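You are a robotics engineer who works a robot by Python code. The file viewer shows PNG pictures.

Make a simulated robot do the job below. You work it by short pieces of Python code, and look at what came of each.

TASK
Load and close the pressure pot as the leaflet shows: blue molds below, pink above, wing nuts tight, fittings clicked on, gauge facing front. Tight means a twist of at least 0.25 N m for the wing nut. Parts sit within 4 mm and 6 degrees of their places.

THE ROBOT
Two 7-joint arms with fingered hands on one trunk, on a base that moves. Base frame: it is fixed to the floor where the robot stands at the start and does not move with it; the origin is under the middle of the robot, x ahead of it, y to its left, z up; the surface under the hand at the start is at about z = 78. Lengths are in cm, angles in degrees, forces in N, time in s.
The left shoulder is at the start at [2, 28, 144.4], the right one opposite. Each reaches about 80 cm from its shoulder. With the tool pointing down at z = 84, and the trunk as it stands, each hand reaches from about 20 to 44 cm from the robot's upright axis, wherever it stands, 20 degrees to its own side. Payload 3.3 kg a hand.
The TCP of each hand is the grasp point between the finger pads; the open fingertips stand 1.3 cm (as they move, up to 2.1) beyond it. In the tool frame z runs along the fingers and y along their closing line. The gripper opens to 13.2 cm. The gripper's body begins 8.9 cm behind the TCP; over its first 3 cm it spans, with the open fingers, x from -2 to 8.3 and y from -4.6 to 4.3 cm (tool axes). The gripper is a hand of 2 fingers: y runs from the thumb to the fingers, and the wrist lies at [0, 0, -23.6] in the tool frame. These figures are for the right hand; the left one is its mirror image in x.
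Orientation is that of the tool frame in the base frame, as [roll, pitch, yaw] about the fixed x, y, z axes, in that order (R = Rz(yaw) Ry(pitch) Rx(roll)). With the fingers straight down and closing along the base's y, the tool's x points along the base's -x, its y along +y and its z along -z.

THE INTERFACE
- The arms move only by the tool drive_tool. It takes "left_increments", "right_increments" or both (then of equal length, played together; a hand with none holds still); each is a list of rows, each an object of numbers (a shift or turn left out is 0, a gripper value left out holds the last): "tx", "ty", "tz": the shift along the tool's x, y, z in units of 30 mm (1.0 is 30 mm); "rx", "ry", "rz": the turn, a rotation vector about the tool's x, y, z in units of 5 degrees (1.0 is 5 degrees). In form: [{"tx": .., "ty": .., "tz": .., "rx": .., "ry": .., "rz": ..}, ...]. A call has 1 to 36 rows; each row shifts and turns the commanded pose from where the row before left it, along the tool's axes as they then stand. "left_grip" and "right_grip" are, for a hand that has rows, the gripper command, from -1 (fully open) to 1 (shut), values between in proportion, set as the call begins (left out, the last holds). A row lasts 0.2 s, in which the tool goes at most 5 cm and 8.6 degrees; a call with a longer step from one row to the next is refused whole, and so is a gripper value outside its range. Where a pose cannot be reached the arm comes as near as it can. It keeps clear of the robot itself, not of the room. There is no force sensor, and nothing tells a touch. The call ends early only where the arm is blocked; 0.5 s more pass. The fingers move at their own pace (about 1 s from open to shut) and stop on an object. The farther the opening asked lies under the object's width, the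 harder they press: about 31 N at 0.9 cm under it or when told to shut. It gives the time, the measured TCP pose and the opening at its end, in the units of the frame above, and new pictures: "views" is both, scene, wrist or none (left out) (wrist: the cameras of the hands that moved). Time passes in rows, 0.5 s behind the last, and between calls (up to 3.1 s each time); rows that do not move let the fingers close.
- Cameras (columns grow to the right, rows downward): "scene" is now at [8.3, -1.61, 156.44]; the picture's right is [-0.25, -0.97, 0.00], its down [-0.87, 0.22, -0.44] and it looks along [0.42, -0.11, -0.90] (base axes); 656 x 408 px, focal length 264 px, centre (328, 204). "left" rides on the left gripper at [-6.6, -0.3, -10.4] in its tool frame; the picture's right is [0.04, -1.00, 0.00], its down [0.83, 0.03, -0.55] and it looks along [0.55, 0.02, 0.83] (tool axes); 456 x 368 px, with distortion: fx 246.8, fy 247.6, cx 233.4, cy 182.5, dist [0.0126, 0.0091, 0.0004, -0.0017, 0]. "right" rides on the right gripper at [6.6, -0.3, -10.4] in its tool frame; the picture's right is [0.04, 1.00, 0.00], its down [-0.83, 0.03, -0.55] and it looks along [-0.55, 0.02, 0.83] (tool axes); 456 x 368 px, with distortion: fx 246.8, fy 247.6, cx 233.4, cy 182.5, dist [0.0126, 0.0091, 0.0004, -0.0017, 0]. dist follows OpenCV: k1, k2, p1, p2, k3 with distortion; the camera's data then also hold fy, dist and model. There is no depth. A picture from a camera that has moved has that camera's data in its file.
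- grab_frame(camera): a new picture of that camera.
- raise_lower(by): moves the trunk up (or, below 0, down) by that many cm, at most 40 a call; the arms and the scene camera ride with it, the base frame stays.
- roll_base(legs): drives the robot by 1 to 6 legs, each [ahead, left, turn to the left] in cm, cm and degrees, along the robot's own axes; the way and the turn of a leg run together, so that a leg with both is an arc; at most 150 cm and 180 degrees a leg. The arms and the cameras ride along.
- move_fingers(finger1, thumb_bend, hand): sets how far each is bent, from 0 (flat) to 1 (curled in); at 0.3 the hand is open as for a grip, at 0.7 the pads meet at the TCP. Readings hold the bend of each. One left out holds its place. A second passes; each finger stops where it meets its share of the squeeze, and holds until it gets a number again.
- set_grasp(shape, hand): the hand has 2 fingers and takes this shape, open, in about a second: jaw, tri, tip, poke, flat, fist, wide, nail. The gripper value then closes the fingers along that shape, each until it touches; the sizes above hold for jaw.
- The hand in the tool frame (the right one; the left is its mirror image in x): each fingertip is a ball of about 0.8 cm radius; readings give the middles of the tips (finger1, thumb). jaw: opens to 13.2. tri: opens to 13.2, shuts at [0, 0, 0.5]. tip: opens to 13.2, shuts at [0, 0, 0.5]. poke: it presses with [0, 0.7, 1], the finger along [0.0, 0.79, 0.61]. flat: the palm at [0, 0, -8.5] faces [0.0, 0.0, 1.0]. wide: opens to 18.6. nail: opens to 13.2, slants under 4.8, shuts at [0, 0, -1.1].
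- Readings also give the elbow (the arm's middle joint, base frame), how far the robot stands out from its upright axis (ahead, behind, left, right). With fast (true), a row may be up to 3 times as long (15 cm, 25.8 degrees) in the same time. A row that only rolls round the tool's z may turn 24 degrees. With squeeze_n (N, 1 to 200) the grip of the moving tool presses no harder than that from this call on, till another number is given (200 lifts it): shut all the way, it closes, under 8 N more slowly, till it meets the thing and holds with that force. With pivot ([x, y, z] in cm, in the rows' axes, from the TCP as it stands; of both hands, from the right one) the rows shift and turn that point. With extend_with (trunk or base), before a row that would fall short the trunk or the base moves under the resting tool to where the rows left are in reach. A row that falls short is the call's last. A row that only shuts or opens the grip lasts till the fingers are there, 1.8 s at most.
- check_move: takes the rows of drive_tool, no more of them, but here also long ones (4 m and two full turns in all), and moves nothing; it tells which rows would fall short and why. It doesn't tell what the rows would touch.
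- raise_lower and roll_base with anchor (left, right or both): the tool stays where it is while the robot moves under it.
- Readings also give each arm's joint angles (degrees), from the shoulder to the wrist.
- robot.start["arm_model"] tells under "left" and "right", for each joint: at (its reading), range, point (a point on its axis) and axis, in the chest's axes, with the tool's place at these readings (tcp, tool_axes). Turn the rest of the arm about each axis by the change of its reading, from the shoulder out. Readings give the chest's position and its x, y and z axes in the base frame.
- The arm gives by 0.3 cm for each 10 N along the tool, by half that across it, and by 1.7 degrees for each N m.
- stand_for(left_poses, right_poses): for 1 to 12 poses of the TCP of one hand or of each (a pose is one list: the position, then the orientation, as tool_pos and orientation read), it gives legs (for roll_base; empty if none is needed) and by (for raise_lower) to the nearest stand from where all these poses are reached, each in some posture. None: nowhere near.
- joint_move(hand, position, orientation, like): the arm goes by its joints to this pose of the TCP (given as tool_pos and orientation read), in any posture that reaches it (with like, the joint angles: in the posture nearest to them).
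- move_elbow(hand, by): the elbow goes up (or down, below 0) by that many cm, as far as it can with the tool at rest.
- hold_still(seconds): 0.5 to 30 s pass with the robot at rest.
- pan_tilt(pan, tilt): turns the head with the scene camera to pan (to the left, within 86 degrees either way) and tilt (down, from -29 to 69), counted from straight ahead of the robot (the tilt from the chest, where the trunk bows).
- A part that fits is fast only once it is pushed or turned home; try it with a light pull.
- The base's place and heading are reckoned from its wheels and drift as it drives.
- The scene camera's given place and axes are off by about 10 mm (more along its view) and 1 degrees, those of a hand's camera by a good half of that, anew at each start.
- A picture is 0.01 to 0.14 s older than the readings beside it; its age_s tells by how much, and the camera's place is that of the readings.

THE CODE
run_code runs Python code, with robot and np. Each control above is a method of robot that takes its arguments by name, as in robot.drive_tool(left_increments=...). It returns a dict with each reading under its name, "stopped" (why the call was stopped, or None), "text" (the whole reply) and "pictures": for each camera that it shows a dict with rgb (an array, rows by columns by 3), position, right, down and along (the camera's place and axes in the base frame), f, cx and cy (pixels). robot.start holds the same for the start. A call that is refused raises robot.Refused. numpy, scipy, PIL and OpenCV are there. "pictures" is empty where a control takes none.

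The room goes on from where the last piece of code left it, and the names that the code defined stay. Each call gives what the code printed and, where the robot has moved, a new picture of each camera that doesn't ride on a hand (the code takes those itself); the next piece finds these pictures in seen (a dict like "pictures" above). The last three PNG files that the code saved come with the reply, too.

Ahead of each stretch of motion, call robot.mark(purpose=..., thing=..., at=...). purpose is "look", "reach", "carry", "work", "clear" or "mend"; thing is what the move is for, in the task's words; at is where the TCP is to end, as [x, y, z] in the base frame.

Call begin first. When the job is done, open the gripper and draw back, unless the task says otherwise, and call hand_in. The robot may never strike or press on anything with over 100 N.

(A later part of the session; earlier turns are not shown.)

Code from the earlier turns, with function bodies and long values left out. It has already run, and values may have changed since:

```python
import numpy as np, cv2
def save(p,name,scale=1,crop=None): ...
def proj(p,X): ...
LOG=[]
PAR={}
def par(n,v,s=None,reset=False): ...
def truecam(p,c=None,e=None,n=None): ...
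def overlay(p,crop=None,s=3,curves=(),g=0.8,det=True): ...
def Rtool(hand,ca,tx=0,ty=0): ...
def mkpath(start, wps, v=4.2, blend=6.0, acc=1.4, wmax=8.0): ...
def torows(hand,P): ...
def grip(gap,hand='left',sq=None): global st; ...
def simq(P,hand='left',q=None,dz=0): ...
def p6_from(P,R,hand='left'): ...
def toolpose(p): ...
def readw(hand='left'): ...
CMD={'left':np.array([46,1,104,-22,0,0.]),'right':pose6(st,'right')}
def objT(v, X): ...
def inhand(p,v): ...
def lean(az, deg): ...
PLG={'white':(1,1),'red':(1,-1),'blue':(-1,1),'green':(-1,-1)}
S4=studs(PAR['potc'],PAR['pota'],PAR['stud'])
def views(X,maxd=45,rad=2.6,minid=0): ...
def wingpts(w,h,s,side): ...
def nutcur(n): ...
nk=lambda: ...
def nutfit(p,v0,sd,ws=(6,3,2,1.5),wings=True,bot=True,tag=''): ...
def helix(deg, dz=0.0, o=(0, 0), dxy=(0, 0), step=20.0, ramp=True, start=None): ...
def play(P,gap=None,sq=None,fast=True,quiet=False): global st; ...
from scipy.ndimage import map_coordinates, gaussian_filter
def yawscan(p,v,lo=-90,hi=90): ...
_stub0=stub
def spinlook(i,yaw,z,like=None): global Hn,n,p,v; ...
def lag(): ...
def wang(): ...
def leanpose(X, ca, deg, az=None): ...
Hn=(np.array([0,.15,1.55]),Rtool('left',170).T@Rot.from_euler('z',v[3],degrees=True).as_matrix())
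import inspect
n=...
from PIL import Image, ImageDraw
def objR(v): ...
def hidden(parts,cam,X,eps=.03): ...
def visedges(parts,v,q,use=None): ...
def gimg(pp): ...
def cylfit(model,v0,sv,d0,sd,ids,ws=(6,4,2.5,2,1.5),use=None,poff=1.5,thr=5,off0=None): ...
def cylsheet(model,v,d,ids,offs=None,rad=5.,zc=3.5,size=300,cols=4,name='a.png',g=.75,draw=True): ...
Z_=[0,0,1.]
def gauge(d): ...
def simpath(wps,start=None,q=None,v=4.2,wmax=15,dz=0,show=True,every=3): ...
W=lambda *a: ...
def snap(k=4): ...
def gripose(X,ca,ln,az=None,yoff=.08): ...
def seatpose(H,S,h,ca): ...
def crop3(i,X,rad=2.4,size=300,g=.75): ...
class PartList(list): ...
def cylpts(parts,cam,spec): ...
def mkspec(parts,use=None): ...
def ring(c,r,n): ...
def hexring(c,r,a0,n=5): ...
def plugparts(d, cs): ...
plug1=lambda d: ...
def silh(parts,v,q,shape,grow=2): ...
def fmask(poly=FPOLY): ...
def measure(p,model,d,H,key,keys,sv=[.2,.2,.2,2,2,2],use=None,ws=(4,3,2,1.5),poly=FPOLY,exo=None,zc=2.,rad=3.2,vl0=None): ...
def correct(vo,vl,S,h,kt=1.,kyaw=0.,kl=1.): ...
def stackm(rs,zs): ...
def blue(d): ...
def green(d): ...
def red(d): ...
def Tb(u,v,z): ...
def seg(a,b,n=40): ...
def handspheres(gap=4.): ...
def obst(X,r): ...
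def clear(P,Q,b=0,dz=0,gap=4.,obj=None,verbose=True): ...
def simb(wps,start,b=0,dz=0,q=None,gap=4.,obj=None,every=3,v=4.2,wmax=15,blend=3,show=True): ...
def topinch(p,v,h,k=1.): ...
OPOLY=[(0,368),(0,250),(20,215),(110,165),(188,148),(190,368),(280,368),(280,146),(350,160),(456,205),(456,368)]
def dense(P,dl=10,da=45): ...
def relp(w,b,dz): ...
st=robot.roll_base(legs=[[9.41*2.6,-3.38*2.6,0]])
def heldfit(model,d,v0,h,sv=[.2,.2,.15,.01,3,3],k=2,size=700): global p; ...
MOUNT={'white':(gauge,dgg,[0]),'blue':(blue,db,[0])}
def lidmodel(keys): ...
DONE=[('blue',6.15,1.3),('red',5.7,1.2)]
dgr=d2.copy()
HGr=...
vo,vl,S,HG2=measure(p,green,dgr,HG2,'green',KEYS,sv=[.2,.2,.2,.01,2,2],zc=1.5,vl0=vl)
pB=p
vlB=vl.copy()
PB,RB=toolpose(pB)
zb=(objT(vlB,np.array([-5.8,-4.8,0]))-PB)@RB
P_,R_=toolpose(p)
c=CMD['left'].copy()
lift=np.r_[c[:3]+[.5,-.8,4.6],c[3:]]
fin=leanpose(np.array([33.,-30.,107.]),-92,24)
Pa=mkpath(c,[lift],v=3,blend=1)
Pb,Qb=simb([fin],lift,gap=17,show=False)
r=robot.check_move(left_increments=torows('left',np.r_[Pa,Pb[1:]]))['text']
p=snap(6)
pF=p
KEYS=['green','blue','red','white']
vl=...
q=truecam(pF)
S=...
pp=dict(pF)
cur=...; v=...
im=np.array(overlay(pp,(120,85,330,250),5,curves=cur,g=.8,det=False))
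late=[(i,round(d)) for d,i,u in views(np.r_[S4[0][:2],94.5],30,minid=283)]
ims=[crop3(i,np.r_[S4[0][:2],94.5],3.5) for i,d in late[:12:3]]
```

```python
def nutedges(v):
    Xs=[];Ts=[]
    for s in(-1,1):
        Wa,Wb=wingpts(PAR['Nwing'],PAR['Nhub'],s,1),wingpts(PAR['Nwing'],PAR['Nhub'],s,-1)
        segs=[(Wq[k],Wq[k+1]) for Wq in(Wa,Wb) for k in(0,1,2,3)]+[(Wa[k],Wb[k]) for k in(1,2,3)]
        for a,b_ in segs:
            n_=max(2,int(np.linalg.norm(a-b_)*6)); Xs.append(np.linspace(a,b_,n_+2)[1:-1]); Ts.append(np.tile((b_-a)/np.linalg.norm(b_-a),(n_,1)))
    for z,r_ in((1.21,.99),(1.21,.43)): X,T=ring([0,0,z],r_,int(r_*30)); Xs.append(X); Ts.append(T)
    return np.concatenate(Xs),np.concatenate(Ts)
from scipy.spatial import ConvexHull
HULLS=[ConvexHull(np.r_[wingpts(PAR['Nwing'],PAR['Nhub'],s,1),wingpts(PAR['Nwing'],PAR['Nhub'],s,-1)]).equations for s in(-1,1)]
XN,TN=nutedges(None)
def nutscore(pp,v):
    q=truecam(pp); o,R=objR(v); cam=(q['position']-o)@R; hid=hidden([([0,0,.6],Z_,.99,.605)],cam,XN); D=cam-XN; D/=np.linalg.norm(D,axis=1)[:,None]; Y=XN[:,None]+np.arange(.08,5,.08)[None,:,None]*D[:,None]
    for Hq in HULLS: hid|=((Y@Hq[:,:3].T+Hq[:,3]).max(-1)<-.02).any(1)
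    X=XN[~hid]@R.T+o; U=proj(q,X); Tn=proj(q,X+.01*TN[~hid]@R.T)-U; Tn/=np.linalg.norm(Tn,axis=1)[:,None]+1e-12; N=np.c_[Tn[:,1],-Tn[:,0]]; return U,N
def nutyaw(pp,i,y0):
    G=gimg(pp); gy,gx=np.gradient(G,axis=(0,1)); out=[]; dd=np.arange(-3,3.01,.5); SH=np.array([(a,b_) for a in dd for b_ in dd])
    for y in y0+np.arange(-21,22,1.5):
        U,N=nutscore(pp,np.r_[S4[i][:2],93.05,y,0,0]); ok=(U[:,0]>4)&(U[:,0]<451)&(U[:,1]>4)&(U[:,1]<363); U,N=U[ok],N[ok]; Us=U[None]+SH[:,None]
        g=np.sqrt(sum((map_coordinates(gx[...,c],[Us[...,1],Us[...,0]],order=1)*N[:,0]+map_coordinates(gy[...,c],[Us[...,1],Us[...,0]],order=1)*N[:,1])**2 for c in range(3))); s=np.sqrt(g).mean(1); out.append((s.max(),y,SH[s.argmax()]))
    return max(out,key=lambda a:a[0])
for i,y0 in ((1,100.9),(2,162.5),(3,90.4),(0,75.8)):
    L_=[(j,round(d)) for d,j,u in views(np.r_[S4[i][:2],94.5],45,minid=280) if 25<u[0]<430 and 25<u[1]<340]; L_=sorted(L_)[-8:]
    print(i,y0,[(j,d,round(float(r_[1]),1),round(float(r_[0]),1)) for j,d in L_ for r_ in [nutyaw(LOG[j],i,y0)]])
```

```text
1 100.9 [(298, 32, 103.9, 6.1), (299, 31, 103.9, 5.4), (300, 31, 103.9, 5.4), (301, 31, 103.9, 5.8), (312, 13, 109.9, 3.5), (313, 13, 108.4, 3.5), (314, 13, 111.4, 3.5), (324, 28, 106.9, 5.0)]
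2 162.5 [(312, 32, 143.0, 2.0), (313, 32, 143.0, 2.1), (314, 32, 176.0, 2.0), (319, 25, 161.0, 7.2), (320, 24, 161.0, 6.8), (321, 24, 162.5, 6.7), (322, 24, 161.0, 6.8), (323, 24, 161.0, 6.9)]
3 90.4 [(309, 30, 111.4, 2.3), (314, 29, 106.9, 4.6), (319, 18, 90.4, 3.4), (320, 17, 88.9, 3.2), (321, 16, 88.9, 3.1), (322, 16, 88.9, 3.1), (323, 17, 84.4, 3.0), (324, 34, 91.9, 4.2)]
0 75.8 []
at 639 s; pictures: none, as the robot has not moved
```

```python
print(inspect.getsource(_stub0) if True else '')
rows_=[]
for j in range(225,282):
    pp=LOG[j]
    if pp['cam']!='left': continue
    P_,R_=toolpose(pp); i=int(np.argmin([np.hypot(*(P_[:2]-s[:2])) for s in S4]))
    if np.hypot(*(P_[:2]-S4[i][:2]))<1.5: rows_.append((j,i,round(P_[2],1),round(p6_from(P_,R_)[3])))
print(rows_)
```

```text
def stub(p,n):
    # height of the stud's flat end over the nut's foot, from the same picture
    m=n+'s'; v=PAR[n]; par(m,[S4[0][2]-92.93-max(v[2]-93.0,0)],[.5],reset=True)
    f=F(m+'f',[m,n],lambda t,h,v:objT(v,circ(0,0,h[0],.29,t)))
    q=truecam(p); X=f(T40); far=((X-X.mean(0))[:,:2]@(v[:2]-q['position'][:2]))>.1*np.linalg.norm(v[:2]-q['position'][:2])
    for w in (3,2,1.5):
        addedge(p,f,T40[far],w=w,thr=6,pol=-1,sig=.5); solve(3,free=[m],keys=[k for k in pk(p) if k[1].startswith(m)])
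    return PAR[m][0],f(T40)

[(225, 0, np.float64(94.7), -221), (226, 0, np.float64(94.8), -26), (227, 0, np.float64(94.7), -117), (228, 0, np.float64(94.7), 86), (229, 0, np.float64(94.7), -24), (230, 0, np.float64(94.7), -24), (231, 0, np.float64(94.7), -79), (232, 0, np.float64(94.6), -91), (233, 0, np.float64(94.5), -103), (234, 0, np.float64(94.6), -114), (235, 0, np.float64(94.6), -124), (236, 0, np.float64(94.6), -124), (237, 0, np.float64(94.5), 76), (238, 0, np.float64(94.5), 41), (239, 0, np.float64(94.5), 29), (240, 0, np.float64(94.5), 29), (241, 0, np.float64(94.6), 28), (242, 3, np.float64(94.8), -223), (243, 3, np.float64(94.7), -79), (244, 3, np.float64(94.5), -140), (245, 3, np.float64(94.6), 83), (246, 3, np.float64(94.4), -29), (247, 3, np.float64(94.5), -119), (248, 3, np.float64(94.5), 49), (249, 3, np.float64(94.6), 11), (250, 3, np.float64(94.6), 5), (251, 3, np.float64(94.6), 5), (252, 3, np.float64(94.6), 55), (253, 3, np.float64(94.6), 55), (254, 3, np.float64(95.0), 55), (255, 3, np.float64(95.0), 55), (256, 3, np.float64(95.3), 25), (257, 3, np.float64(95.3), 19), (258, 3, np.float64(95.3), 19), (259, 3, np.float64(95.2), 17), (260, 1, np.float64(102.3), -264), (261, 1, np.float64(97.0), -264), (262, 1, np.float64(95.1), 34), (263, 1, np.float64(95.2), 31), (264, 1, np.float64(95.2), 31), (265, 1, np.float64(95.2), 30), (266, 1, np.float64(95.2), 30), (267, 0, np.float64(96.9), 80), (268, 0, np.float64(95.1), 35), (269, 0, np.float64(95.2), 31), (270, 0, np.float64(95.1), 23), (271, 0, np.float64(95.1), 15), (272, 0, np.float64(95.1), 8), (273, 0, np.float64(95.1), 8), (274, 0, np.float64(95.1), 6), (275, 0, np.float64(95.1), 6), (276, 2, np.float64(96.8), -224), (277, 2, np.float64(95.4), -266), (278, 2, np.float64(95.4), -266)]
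at 639 s; pictures: none, as the robot has not moved
```

```python
sel=[(256,3),(257,3),(259,3),(253,3),(262,1),(263,1),(266,1),(261,1),(268,0),(272,0),(275,0),(267,0),(277,2),(278,2),(276,2),(251,3)]
def bore_uv(j):
    pp=LOG[j]; P_,R_=toolpose(pp); i=dict(sel)[j]; return proj(truecam(pp),np.r_[S4[i][:2],94.28])
ims=[]
for j,i in sel:
    pp=LOG[j]; u=bore_uv(j); s=9; M=np.array([[s,0,150-s*u[0]],[0,s,150-s*u[1]]]); A=cv2.warpAffine(pp['rgb'].astype(np.float32),M,(300,300),flags=cv2.INTER_LANCZOS4); lo,hi=np.percentile(A[60:240,60:240],[1,99]); im=np.clip((A-lo)/(hi-lo)*255,0,255).astype(np.uint8)
    cv2.putText(im,'%d %s'%(j,('BL','BR','FL','FR')[i]),(3,14),cv2.FONT_HERSHEY_SIMPLEX,.5,(255,0,0),1); ims.append(im)
Image.fromarray(np.vstack([np.hstack(ims[k:k+4]) for k in range(0,16,4)])).save('a.png')
```

```text
at 639 s; pictures: a.png
```

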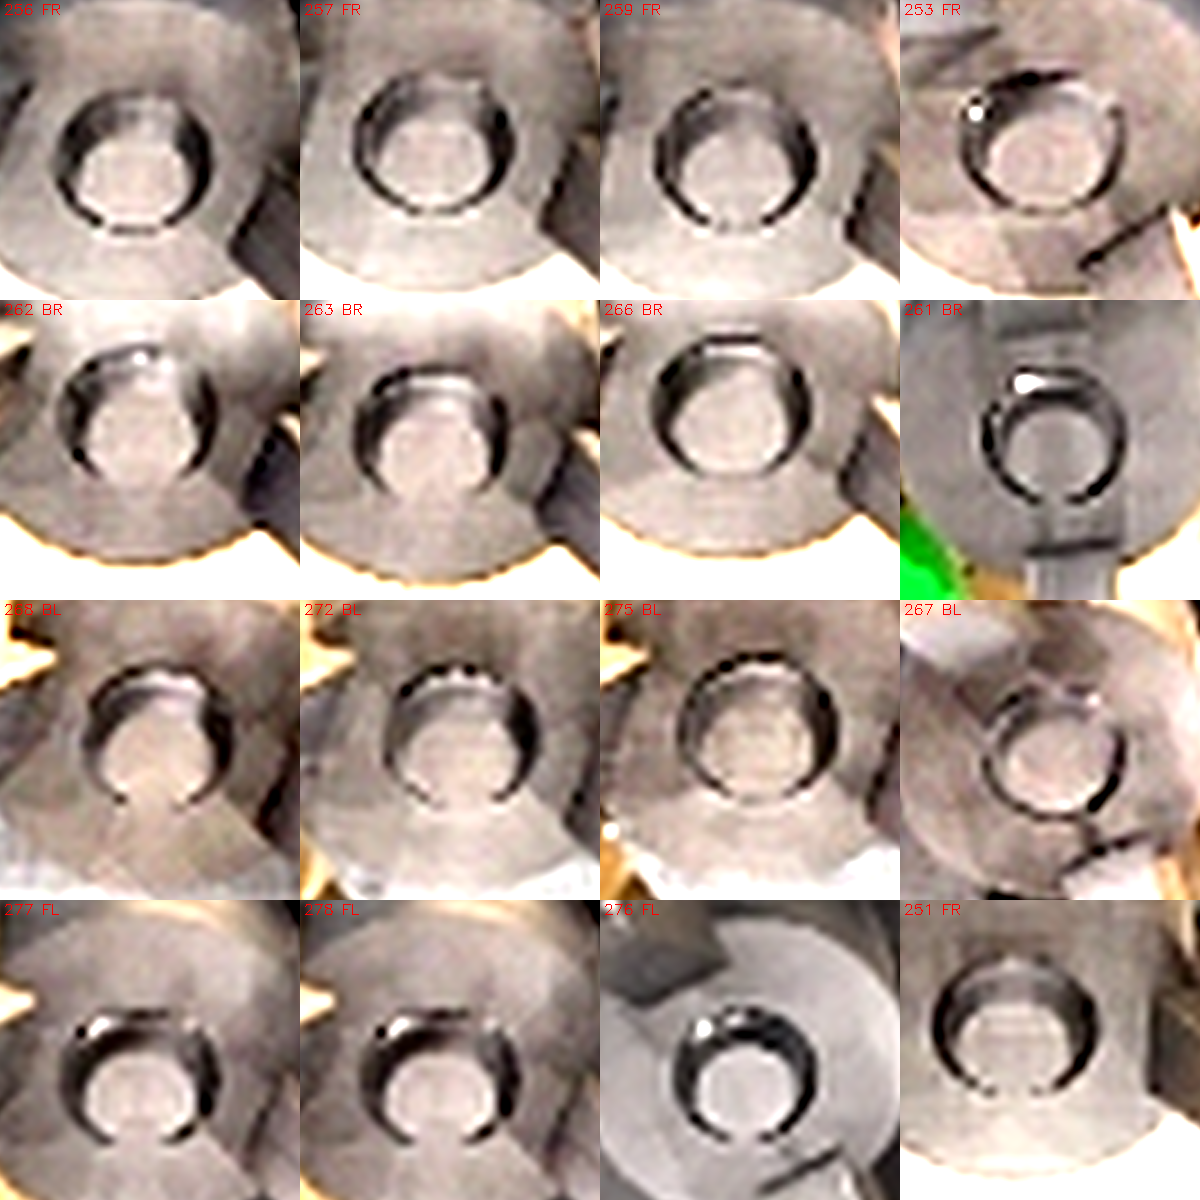

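```python
def sweepclear(i,t,cas,z=95.2,gap=2.3):
    HS=handspheres(gap); out=[]
    for ca in cas:
        R=Rtool('left',ca,*t); T=np.r_[S4[i][:2],z-.47]-R@[0,0,.47]; D=obst(T+HS[:,:3]@R.T,HS[:,3]); k=min((k for k in D if k not in('nut','pot','table')),key=lambda k:D[k].min()); out.append((int(ca),k,round(float(D[k].min()),1)))
    return out
print('BR',sweepclear(1,(0,0),range(70,-100,-20)))
for ln,az in((0,0),(8,62),(12,62),(15,62)):
    print('BL',ln,[(a,d) for a,k,d in sweepclear(0,lean(az,ln),range(50,-140,-15))], -Rtool('left',0,*lean(az,ln))[:,2])
c=CMD['left'].copy(); e=np.r_[S4[1][:2],96.8,72,0,0]
P,Q=simb([np.r_[42.5,-23.5,103,55,c[4:]*.1],(e,1.8)],c,gap=3.6,wmax=20,every=2); print(robot.check_move(left_increments=torows('left',P))['text'].split('\n')[0])
Q2=simq(helix(-170,start=e),q=Q[-1,4:11]); print(np.round(Q2[::3,3:12]))
```

```text
BR [(70, 'red', 3.6), (50, 'red', 2.2), (30, 'red', 1.1), (10, 'red', 0.5), (-10, 'red', 0.8), (-30, 'red', 1.8), (-50, 'red', 3.1), (-70, 'red', 4.4), (-90, 'red', 4.8)]
BL 0 [(50, 3.6), (35, 2.7), (20, 1.8), (5, 0.9), (-10, -0.1), (-25, -0.7), (-40, -0.4), (-55, 0.1), (-70, 0.9), (-85, 1.8), (-100, 2.7), (-115, 2.6), (-130, 2.7)] [-0. -0.  1.]
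BL 8 [(50, 3.9), (35, 3.1), (20, 2.3), (5, 1.4), (-10, 0.5), (-25, 0.1), (-40, 0.3), (-55, 0.8), (-70, 1.6), (-85, 2.4), (-100, 3.3), (-115, 3.6), (-130, 3.8)] [0.07 0.12 0.99]
BL 12 [(50, 4.1), (35, 3.3), (20, 2.4), (5, 1.6), (-10, 0.9), (-25, 0.5), (-40, 0.7), (-55, 1.2), (-70, 1.9), (-85, 2.7), (-100, 3.5), (-115, 4.2), (-130, 4.1)] [0.1  0.18 0.98]
BL 15 [(50, 4.1), (35, 3.4), (20, 2.6), (5, 1.8), (-10, 1.1), (-25, 0.7), (-40, 0.9), (-55, 1.4), (-70, 2.1), (-85, 2.8), (-100, 3.7), (-115, 4.5), (-130, 4.1)] [0.12 0.23 0.97]
[[  33.  -30.  107.  -92.   98.   17. -126.   84.  -72.   30. -128.    0.   42.  -27.  145.]
 [  34.  -29.  107.  -76.   97.   22. -123.   89.  -73.   25. -110.    0.   45.  -26.  145.]
 [  36.  -28.  106.  -41.   95.   31. -119.  100.  -73.   14.  -73.    0.   49.  -24.  144.]
 [  39.  -26.  105.   -4.   93.   41. -116.  110.  -72.    3.  -36.    0.   53.  -20.  143.]
 [  41.  -24.  104.   33.   91.   50. -115.  117.  -71.   -6.   -1.    0.   56.  -17.  142.]
 [  42.  -23.  101.   61.   85.   57. -116.  120.  -66.  -16.   23.    0.   57.  -14.  140.]
 [  42.  -21.   98.   69.   79.   57. -117.  119.  -60.  -22.   28.    0.   57.  -13.  138.]
 [  42.  -21.   97.   72.   77.   57. -118.  118.  -58.  -24.   30.    0.   57.  -13.  138.]]
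   clear: [('hand-nut', -0.1, 13), ('hand-pot', 2.4, 13), ('hand-red', 3.9, 13), ('hand-bar', 4.6, 13)]
every row is in reach
[[  72.   77.   57. -118.  118.  -58.  -24.   30.    0.]
 [  25.   80.   56. -122.  119.  -56.  -23.  -17.    0.]
 [ -32.   83.   55. -126.  119.  -53.  -23.  -73.    0.]
 [ -89.   86.   53. -132.  119.  -50.  -22. -129.    0.]]
at 639 s; pictures: scene
```

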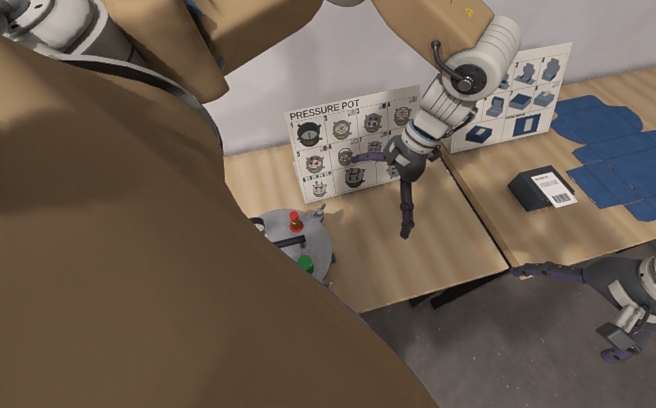

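```python
def forkpose(xy,z,ca,t): return np.r_[np.r_[xy,z-.47]-Rtool('left',ca,*t)@[0,0,.47],ca,t]
tBR=lean(-84,6.); e=forkpose(S4[1][:2]+[.2,-.05],95.1,70,tBR); e[:3]-=Rtool('left',*e[3:])[:,2]*1.7
P,Q=simb([np.r_[42.5,-23.,102.5,55,tBR],(e,1.8)],c,gap=3.6,wmax=20,show=False)
r=robot.check_move(left_increments=torows('left',P))['text']; assert 'every row' in r,r
robot.mark(purpose='reach',thing='wing nut',at=[42.05,-21.04,95.2])
play(P,gap=3.6,sq=200)
spinlook(1,107,93.05); print(readw(),lag())
```

```text
clear: [('hand-nut', -0.0, 12), ('hand-pot', 2.6, 12), ('hand-red', 4.2, 12)]
rows 12 t 2.9 stopped None gap 3.19 q7 28.1 read-cmd [-0.24 -0.02  0.09  0.05 -0.22  0.25]
nut [ 41.99 -20.89  93.   106.     1.4    0.24] stub: foot over level lid 0.15 in hand [0.02 0.04 4.  ] wing 143.9 tips [[0.04, 1.62, 0.36], [0.03, -2.43, 0.3]]
[ 42.03 -21.34  96.88  70.05   5.75   0.88] 0.05416780664876342
at 642 s; pictures: scene, a.png
```

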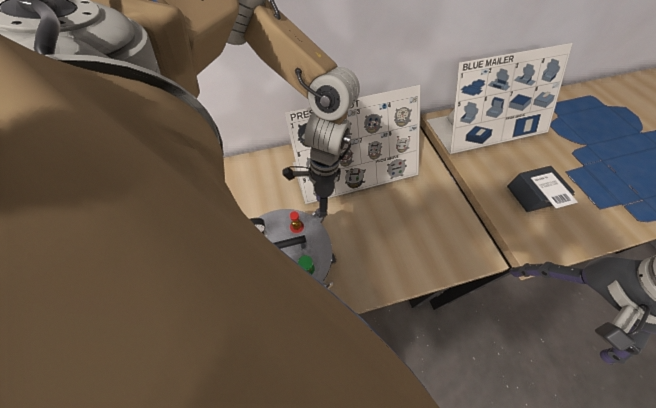

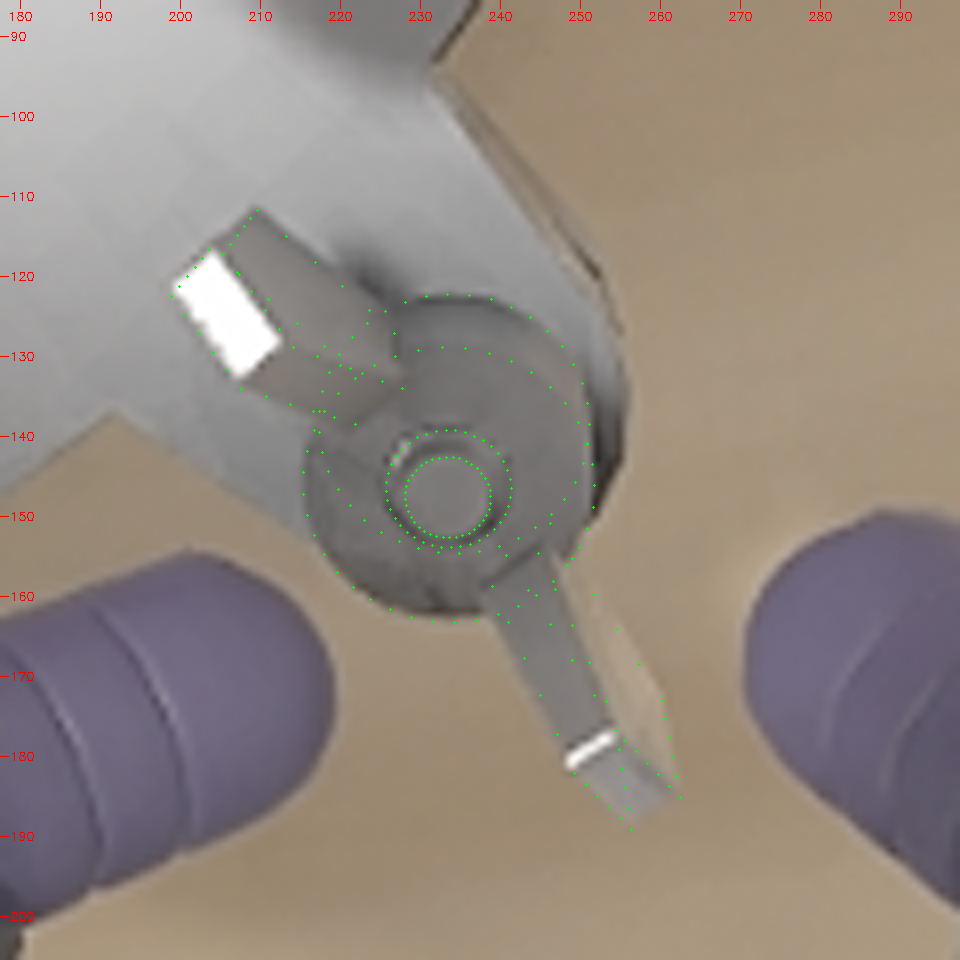

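```python
r=robot.grab_frame(camera='left'); print(r['text'][:900]); p=snap(2); save(overlay(p,None,2,g=.8,det=False),'a.png'); print(st['text'])
```

```text
taken
time_s: 641.7
left_tool_pos: [42.05, -21.26, 96.88]
left_orientation: [177.2, 5.1, -110.1]
left_finger_gap: 3.19
left_shape: wide
left_bend: [0.66, 0.59]
left_fingertips: [[0.04, 1.62, 0.36], [0.03, -2.43, 0.3]]
left_joint angles: [77.7, 54.1, -116.6, 113.9, -61.7, -16.2, 28.1]
left_elbow: [56.65, -14.58, 138.04]
right_tool_pos: [0.74, -42.55, 111.72]
right_orientation: [-179.9, -0.1, 98.7]
right_finger_gap: 13.21
right_shape: jaw
right_bend: [0.3, 0.3]
right_fingertips: [[0.01, 7.39, 0.44], [0.0, -7.4, 0.51]]
right_joint angles: [93.0, 5.0, -96.7, 80.8, -84.1, 3.9, 75.8]
right_elbow: [-19.12, -37.07, 144.58]
left joints allow a turn about the tool's z of: [200.0, -150.0]
trunk travel left (down, up): [-71.5, 4.6]
robot x, y, heading: [3.89, -1.19, -81.4]
stands out: [44.2, 29.7, 57.5, 34.0]
chest position: [4.3, -2.3, 143.18]
chest axes: [[0.1491, -0.9888, -0.0041], [0.9888, 0.1491, -0.0015], [0.0021, -0.0038, 1.0]]
head pan, tilt: [55.0, 59.9]
at 642 s; pictures: a.png
```

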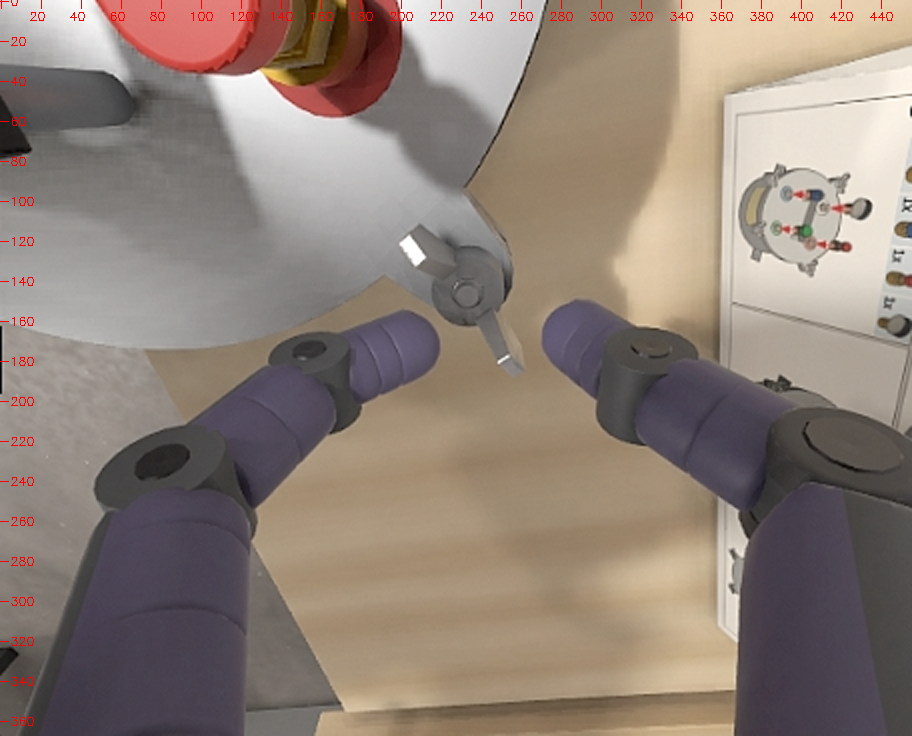

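```python
grip(2.0,sq=200); print(st['left_bend'])
```

```text
t=642.5 left [ 42.09 -21.27  96.86  69.93   5.88   0.93] gap 1.99 tips [[-0.01, 1.61, 0.49], [0.03, -1.91, 0.48]] q [77.7, 54.2, -116.6, 113.8, -61.7, -16.1, 27.8] elbow [56.65, -14.58, 138.04] chest z 143.18 
[0.65, 0.64]
at 643 s; pictures: scene
```

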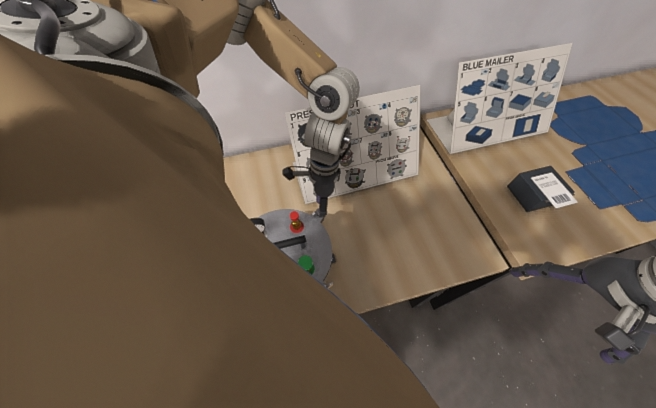

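```python
pS=LOG[-2] if LOG[-1]['id']!=p['id'] else LOG[-2]
vn=np.r_[v[:2],93.03,v[3],0,0]; c0=CMD['left'].copy(); e=topinch(LOG[p['id']-1],vn,1.68); print(e-c0)
def roll(c,deg):
    o=c[:3]+Rtool('left',*c[3:])@[0,0,.47]; e=c.copy(); e[3]+=deg; e[:3]=o-Rtool('left',*e[3:])@[0,0,.47]; return e
robot.mark(purpose='work',thing='wing nut',at=[float(x) for x in e[:3]])
P=np.array([roll(c0+(e-c0)*f,a) for f,a in zip([0,.3,.75,1,1,1,1],[0,-.5,-2,-8,-18,-27,-33])])
play(P)
def wlook3(i,wexp,rng=10):
    global p,v,n,Hn
    p=snap(2); P_,R_=toolpose(p); ca=p6_from(P_,R_)[3]; v=np.r_[P_+R_@[0,0.05,.47]-[0,0,1.68],ca-wexp+180,0,0]; q=dict(p); q['rgb']=p['A'].astype(np.uint8)
    try:
        v,n=nutfit(p,v,[.15,.15,.08,4,.3,.3],ws=(3,2),wings=False); v[3]=yawscan(q,v,-rng,rng)[0]; v,n=nutfit(p,v,[.12,.12,.08,2,.3,.3],ws=(1.5,1.5),tag='a')
    except Exception as e: print('fit',e); n='ntx'; par(n,v,np.ones(6),reset=True)
    Hn=inhand(p,v); o=(v[:3]+[0,0,1.68]-P_)@R_
    print('ca %.1f yaw %.1f w %.1f'%(CMD['left'][3],v[3]%180,wang()),'axis pt in hand',o,'lag %.2f'%lag(),'q7',st['left_joint angles'][6],'gap',st['left_finger_gap'],'tips',st['left_fingertips'],'read-cmd',readw()-CMD['left'])
    save(overlay(q,(170,95,300,225),7,curves=nutcur(n),g=.7,det=False),'a.png')
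wlook3(1,112)
```

```text
[-0.03  0.33 -1.82  0.    0.    0.  ]
rows 6 t 1.8 stopped None gap 2.12 q7 -5.9 read-cmd [-0.29  0.09  0.04  0.75 -0.12  0.47]
ca 37.0 yaw 106.7 w 111.1 axis pt in hand [-0.01  0.06  0.35] lag 0.75 q7 -5.9 gap 2.12 tips [[0.0, 1.97, 0.6], [-0.01, -2.04, 0.48]] read-cmd [-0.29  0.09  0.04  0.75 -0.12  0.47]
at 644 s; pictures: scene, a.png
```

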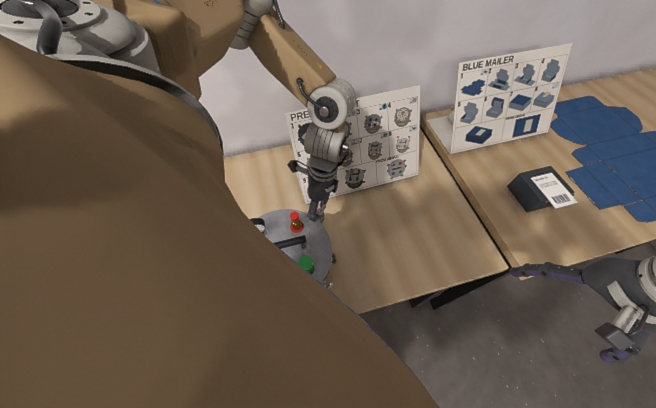

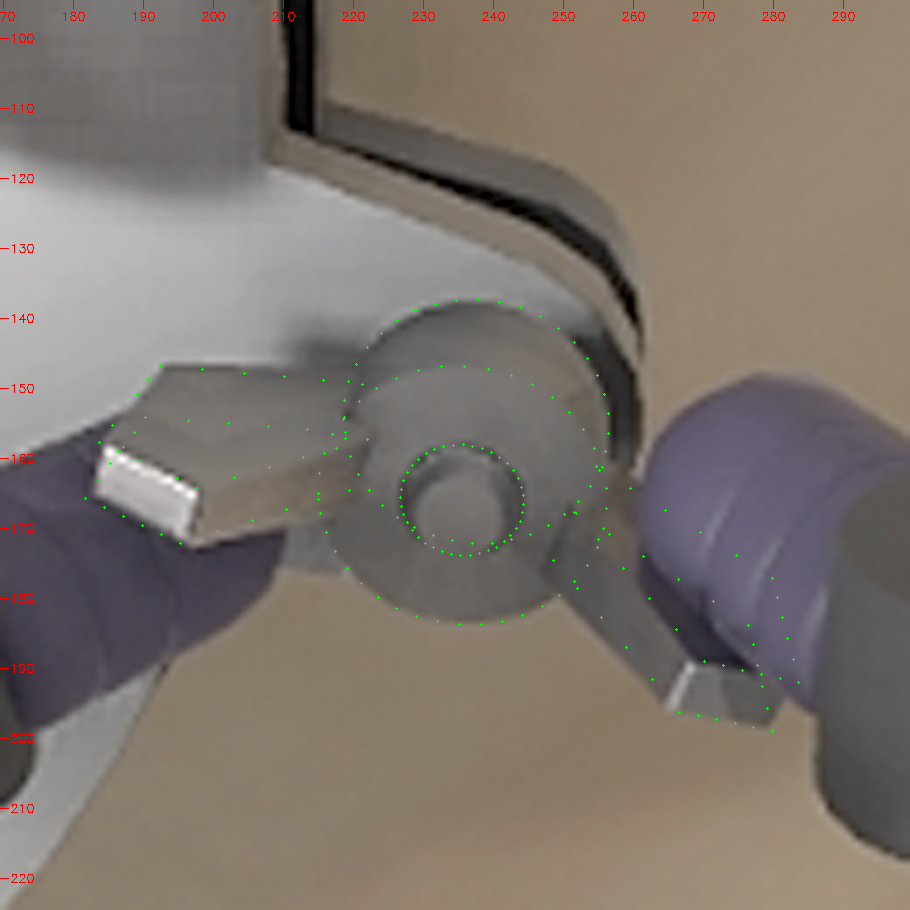

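```python
def turn(deg,step=5.):
    c0=CMD['left'].copy(); n_=int(np.ceil(abs(deg)/step)); play(np.array([roll(c0,deg*k/n_) for k in range(n_+1)]),quiet=True)
    if st['stopped']: print('STOPPED',st['stopped'])
for k in range(3):
    turn(-4.5); wlook3(1,109)
    if lag()>2.3 or wang()<106 or st['stopped']: break
```

```text
ca 32.5 yaw 105.0 w 109.5 axis pt in hand [0.01 0.08 0.41] lag 2.15 q7 -9.3 gap 2.2 tips [[0.0, 1.97, 0.6], [-0.01, -2.04, 0.48]] read-cmd [-0.27  0.08  0.04  2.15  0.11  0.77]
ca 28.0 yaw 101.3 w 108.8 axis pt in hand [0.02 0.11 0.41] lag 2.23 q7 -13.3 gap 2.16 tips [[0.04, 2.12, 0.71], [-0.05, -2.02, 0.49]] read-cmd [-0.26  0.05  0.05  2.23 -0.21  0.41]
ca 23.5 yaw 97.5 w 108.8 axis pt in hand [0.04 0.1  0.4 ] lag 2.71 q7 -17.4 gap 2.31 tips [[0.11, 2.03, 0.66], [-0.05, -2.02, 0.49]] read-cmd [-0.26  0.06 -0.    2.71 -0.06  0.49]
at 646 s; pictures: scene, a.png
```

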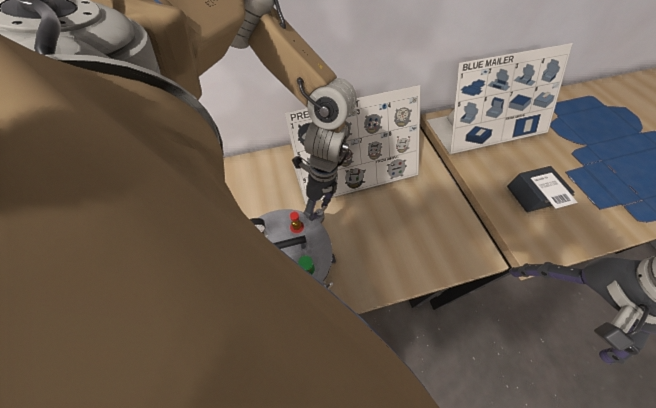

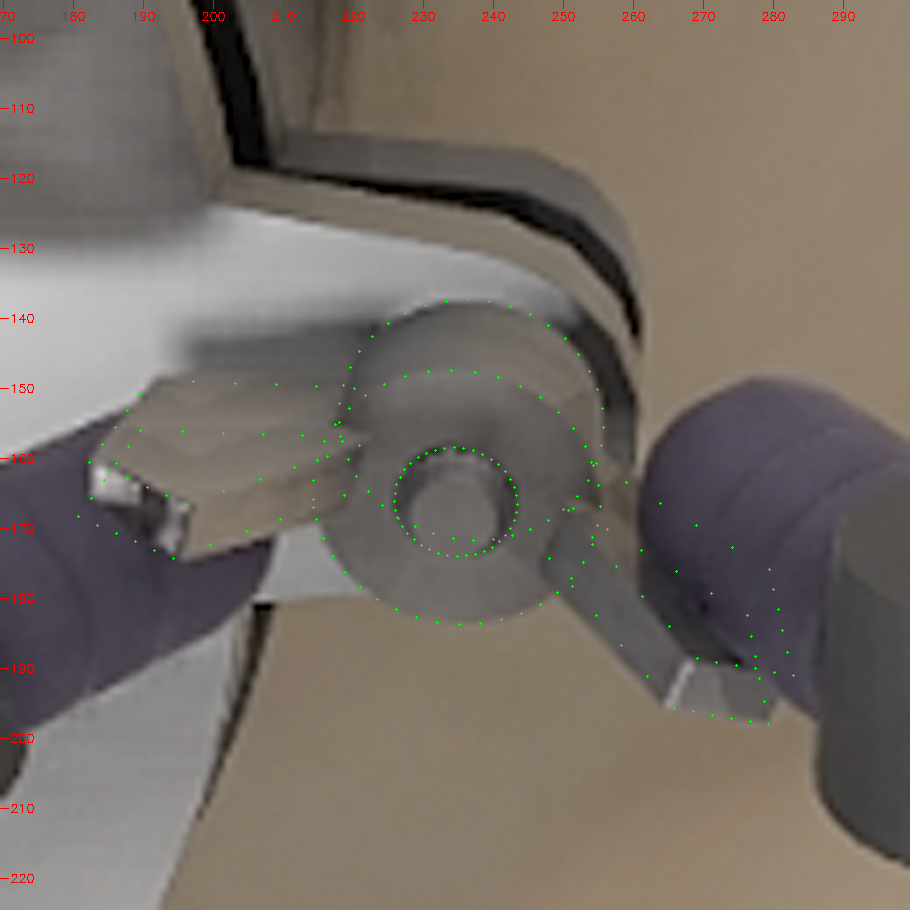

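```python
for k in range(5):
    turn(-6,step=3.); wlook3(1,108,rng=8)
    if lag()>3.6 or wang()<105.5 or st['stopped']: break
```

```text
ca 17.5 yaw 91.8 w 108.6 axis pt in hand [0.03 0.08 0.39] lag 2.90 q7 -22.7 gap 2.31 tips [[-0.06, 1.97, 0.55], [-0.05, -2.02, 0.49]] read-cmd [-0.28  0.08  0.02  2.9   0.11  0.24]
ca 11.5 yaw 86.4 w 108.2 axis pt in hand [0.04 0.05 0.38] lag 3.06 q7 -28.6 gap 2.31 tips [[-0.06, 1.97, 0.55], [0.03, -2.05, 0.54]] read-cmd [-0.29  0.1   0.01  3.06 -0.13  0.37]
ca 5.5 yaw 81.1 w 108.2 axis pt in hand [0.04 0.06 0.39] lag 3.72 q7 -33.8 gap 2.31 tips [[-0.06, 1.97, 0.55], [0.03, -2.05, 0.54]] read-cmd [-0.29  0.1   0.01  3.72 -0.16  0.41]
at 649 s; pictures: scene, a.png
```

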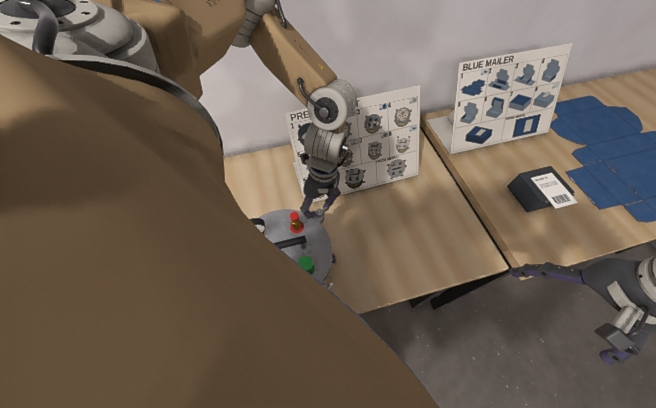

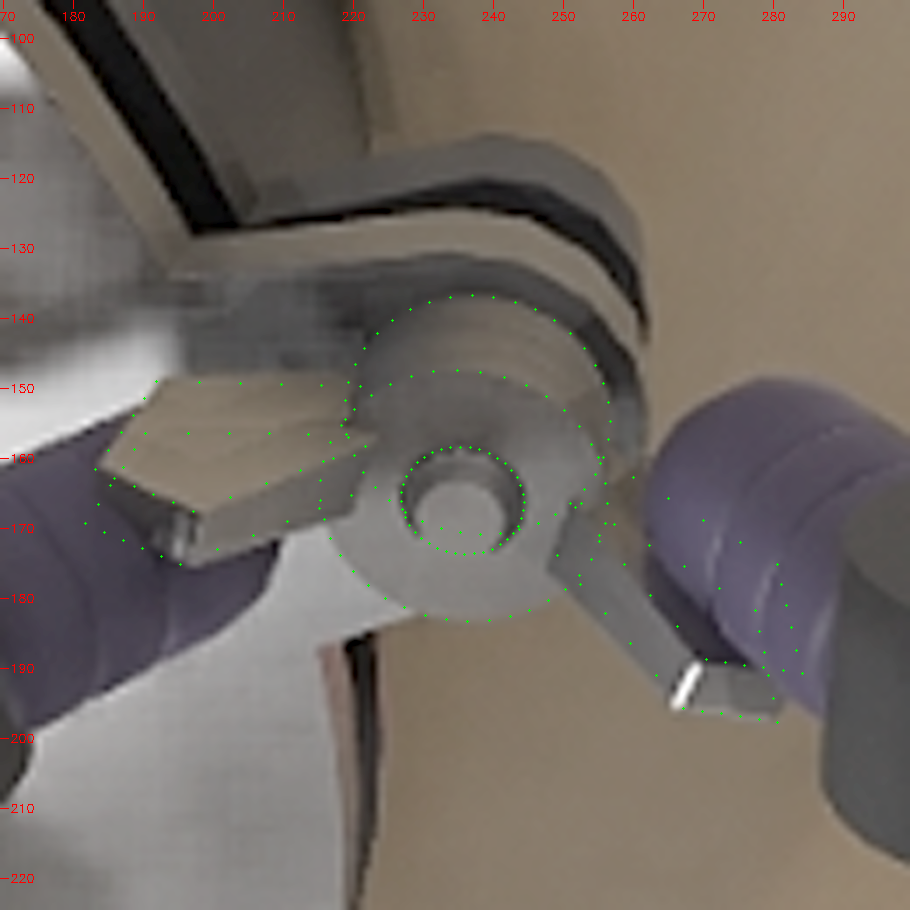

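```python
ids=[242,243,244,245,246,247,248,249]
ims=[]
for j in ids:
    pp=LOG[j]; im=cv2.resize(pp['rgb'][110:235,170:295],(375,375),interpolation=cv2.INTER_CUBIC); im=(255*(im/255.)**.75).astype(np.uint8); P_,R_=toolpose(pp)
    cv2.putText(im,'%d ca %.0f z %.2f'%(j,p6_from(P_,R_)[3],P_[2]),(3,14),cv2.FONT_HERSHEY_SIMPLEX,.5,(255,0,0),1); ims.append(im)
Image.fromarray(np.vstack([np.hstack(ims[:4]),np.hstack(ims[4:])])).save('b.png'); print([k for k in LOG[247] if k not in('rgb',)])
print([(j,LOG[j].get('t',LOG[j].get('time_s'))) for j in (180,200,210,220,225,230,236,241,242,249,259,266,275,278)])
out=[]
for j in range(142,225):
    pp=LOG[j]
    if pp['cam']!='left': continue
    P_,R_=toolpose(pp); i=int(np.argmin([np.hypot(*(P_[:2]-s[:2])) for s in S4]))
    if np.hypot(*(P_[:2]-S4[i][:2]))<3: out.append((j,('BL','BR','FL','FR')[i],round(float(P_[2]),1),round(p6_from(P_,R_)[3])))
print(out)
```

```text
['position', 'right', 'down', 'along', 'f', 'cx', 'cy', 'fy', 'dist', 'model', 'age_s', 'cam', 'tag', 'st', 'epoch', 'id', 'R0', 'fm']
[(180, None), (200, None), (210, None), (220, None), (225, None), (230, None), (236, None), (241, None), (242, None), (249, None), (259, None), (266, None), (275, None), (278, None)]
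[(147, 'BR', 98.0, -155), (148, 'BR', 96.0, -155), (149, 'BR', 95.5, -155), (150, 'BR', 95.5, -155), (151, 'BR', 95.4, 85), (152, 'BR', 95.5, 85), (153, 'BR', 95.3, 85), (154, 'BR', 95.0, -5), (155, 'BR', 94.9, -117), (156, 'BR', 95.0, 141), (157, 'BR', 94.8, -119), (158, 'BR', 95.7, -157), (160, 'BR', 94.8, -157), (161, 'BR', 94.7, 73), (162, 'BR', 94.7, 73), (163, 'BR', 94.7, 28), (164, 'BR', 94.9, -42), (165, 'BR', 94.9, -42), (166, 'BR', 94.8, -67), (167, 'BR', 94.7, -87), (168, 'BR', 94.7, -123), (169, 'BR', 94.8, -123), (170, 'BR', 94.7, -123), (171, 'BR', 94.5, -123), (176, 'FR', 97.4, 142), (177, 'FR', 96.8, 142), (178, 'FR', 96.1, 142), (179, 'FR', 95.1, 142), (180, 'FR', 94.7, 62), (183, 'FR', 95.0, 148), (184, 'FR', 95.5, 7), (185, 'FR', 95.6, 8), (192, 'FL', 96.9, 150), (193, 'FL', 96.6, 150), (194, 'FL', 96.0, 150), (195, 'FL', 95.2, 150), (196, 'FL', 94.8, 80), (198, 'FL', 95.9, -149), (199, 'FL', 94.7, 126), (200, 'FL', 94.6, -154), (201, 'FL', 94.6, 176), (202, 'FL', 94.6, -150), (203, 'FL', 98.6, -149), (215, 'BL', 96.6, 170), (216, 'BL', 95.5, 170), (217, 'BL', 95.1, 100), (221, 'BL', 94.9, 183), (222, 'BL', 94.7, -114), (223, 'BL', 94.6, -148), (224, 'BL', 94.6, -111)]
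at 649 s; pictures: b.png
```

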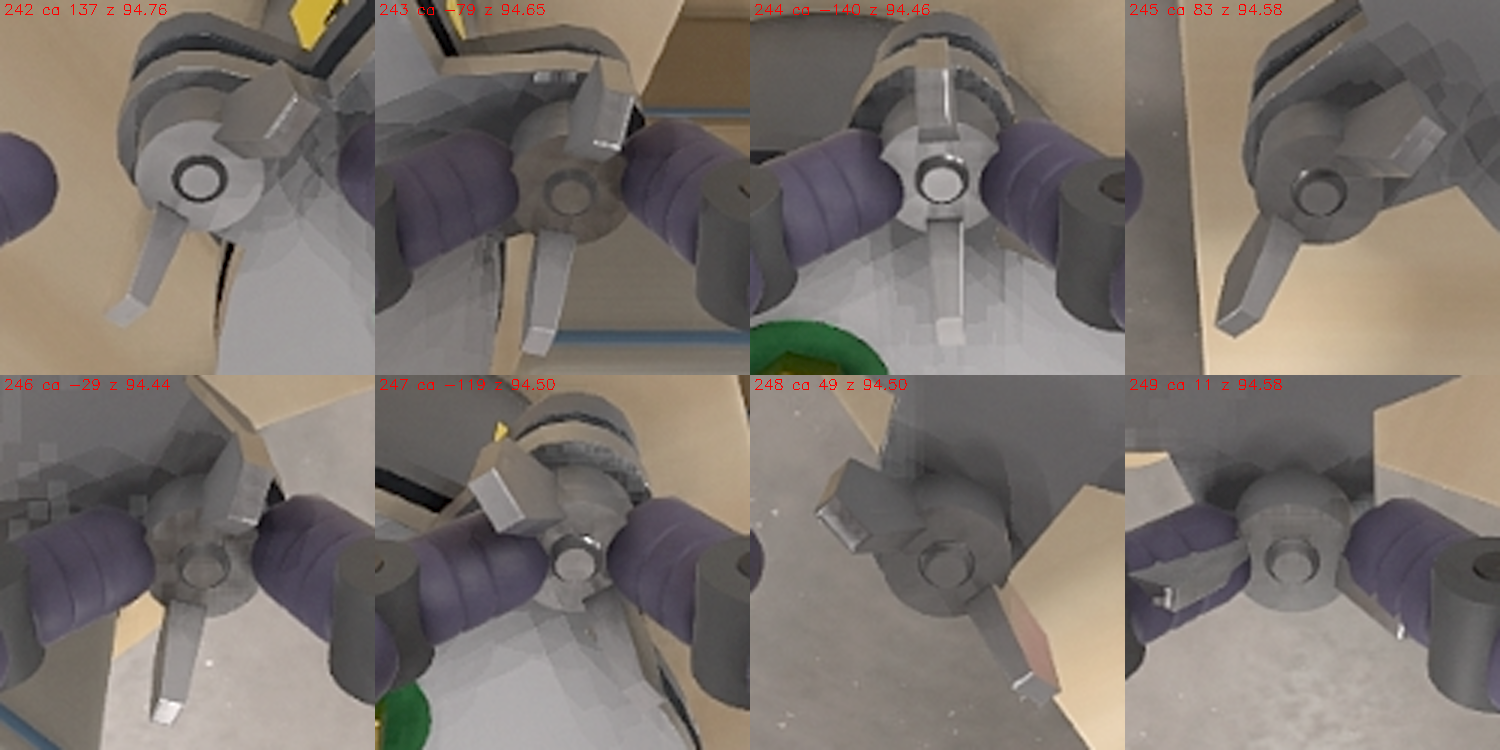

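```python
y_last=v[3]%180
for k in range(4):
    turn(-3,step=1.5); wlook3(1,108,rng=6); dy=(v[3]-y_last+90)%180-90; y_last=v[3]%180
    if lag()>4.5 or wang()<105.5 or st['stopped']: break
```

```text
ca 2.5 yaw 81.4 w 106.3 axis pt in hand [0.05 0.07 0.41] lag 5.22 q7 -35.4 gap 2.31 tips [[0.01, 2.13, 0.63], [0.03, -2.05, 0.54]] read-cmd [-0.28  0.08  0.02  5.22  0.05  0.39]
at 650 s; pictures: scene, a.png
```

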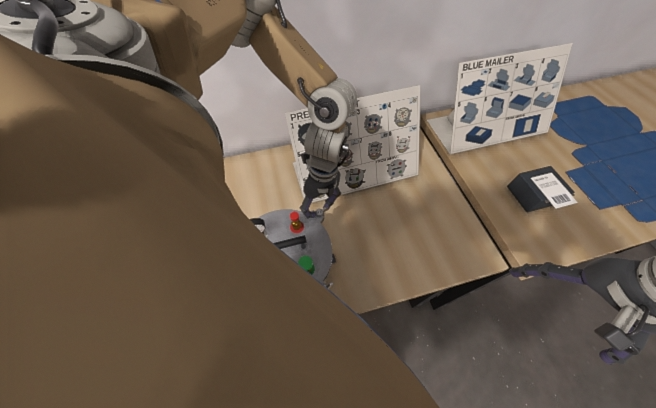

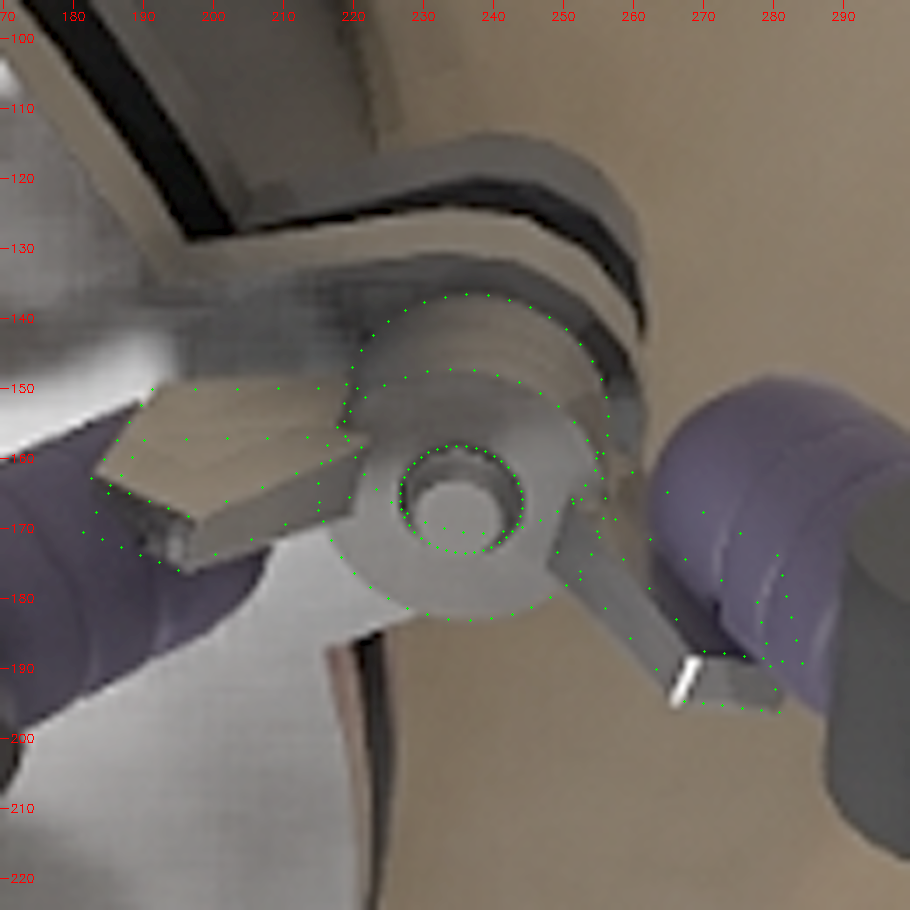

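```python
robot.mark(purpose='clear',thing='wing nut',at=[42.,-21.3,97.5])
c0=CMD['left'].copy(); ax=-Rtool('left',*c0[3:])[:,2]
P=np.array([roll(c0,a)+np.r_[ax*h,0,0,0] for a,h in((0,0),(6,0),(16,0),(28,.5),(38,1.3),(44,1.8))])
play(P); spinlook(1,81,93.05); t0=st['time_s']; yBR=v[3]; print(readw(),lag())
```

```text
rows 5 t 1.5 stopped None gap 1.98 q7 4.7 read-cmd [-0.39 -0.01  0.05 -0.03 -0.19  0.36]
nut [ 42.02 -21.03  93.    81.17   1.17  -0.11] stub: foot over level lid 0.17 in hand [ 0.04 -0.15  3.94] wing 145.3 tips [[0.02, 1.8, 0.53], [0.03, -1.92, 0.46]]
[ 41.87 -21.18  96.8   46.47   5.77   0.99] -0.0268773311088637
at 652 s; pictures: scene, a.png
```

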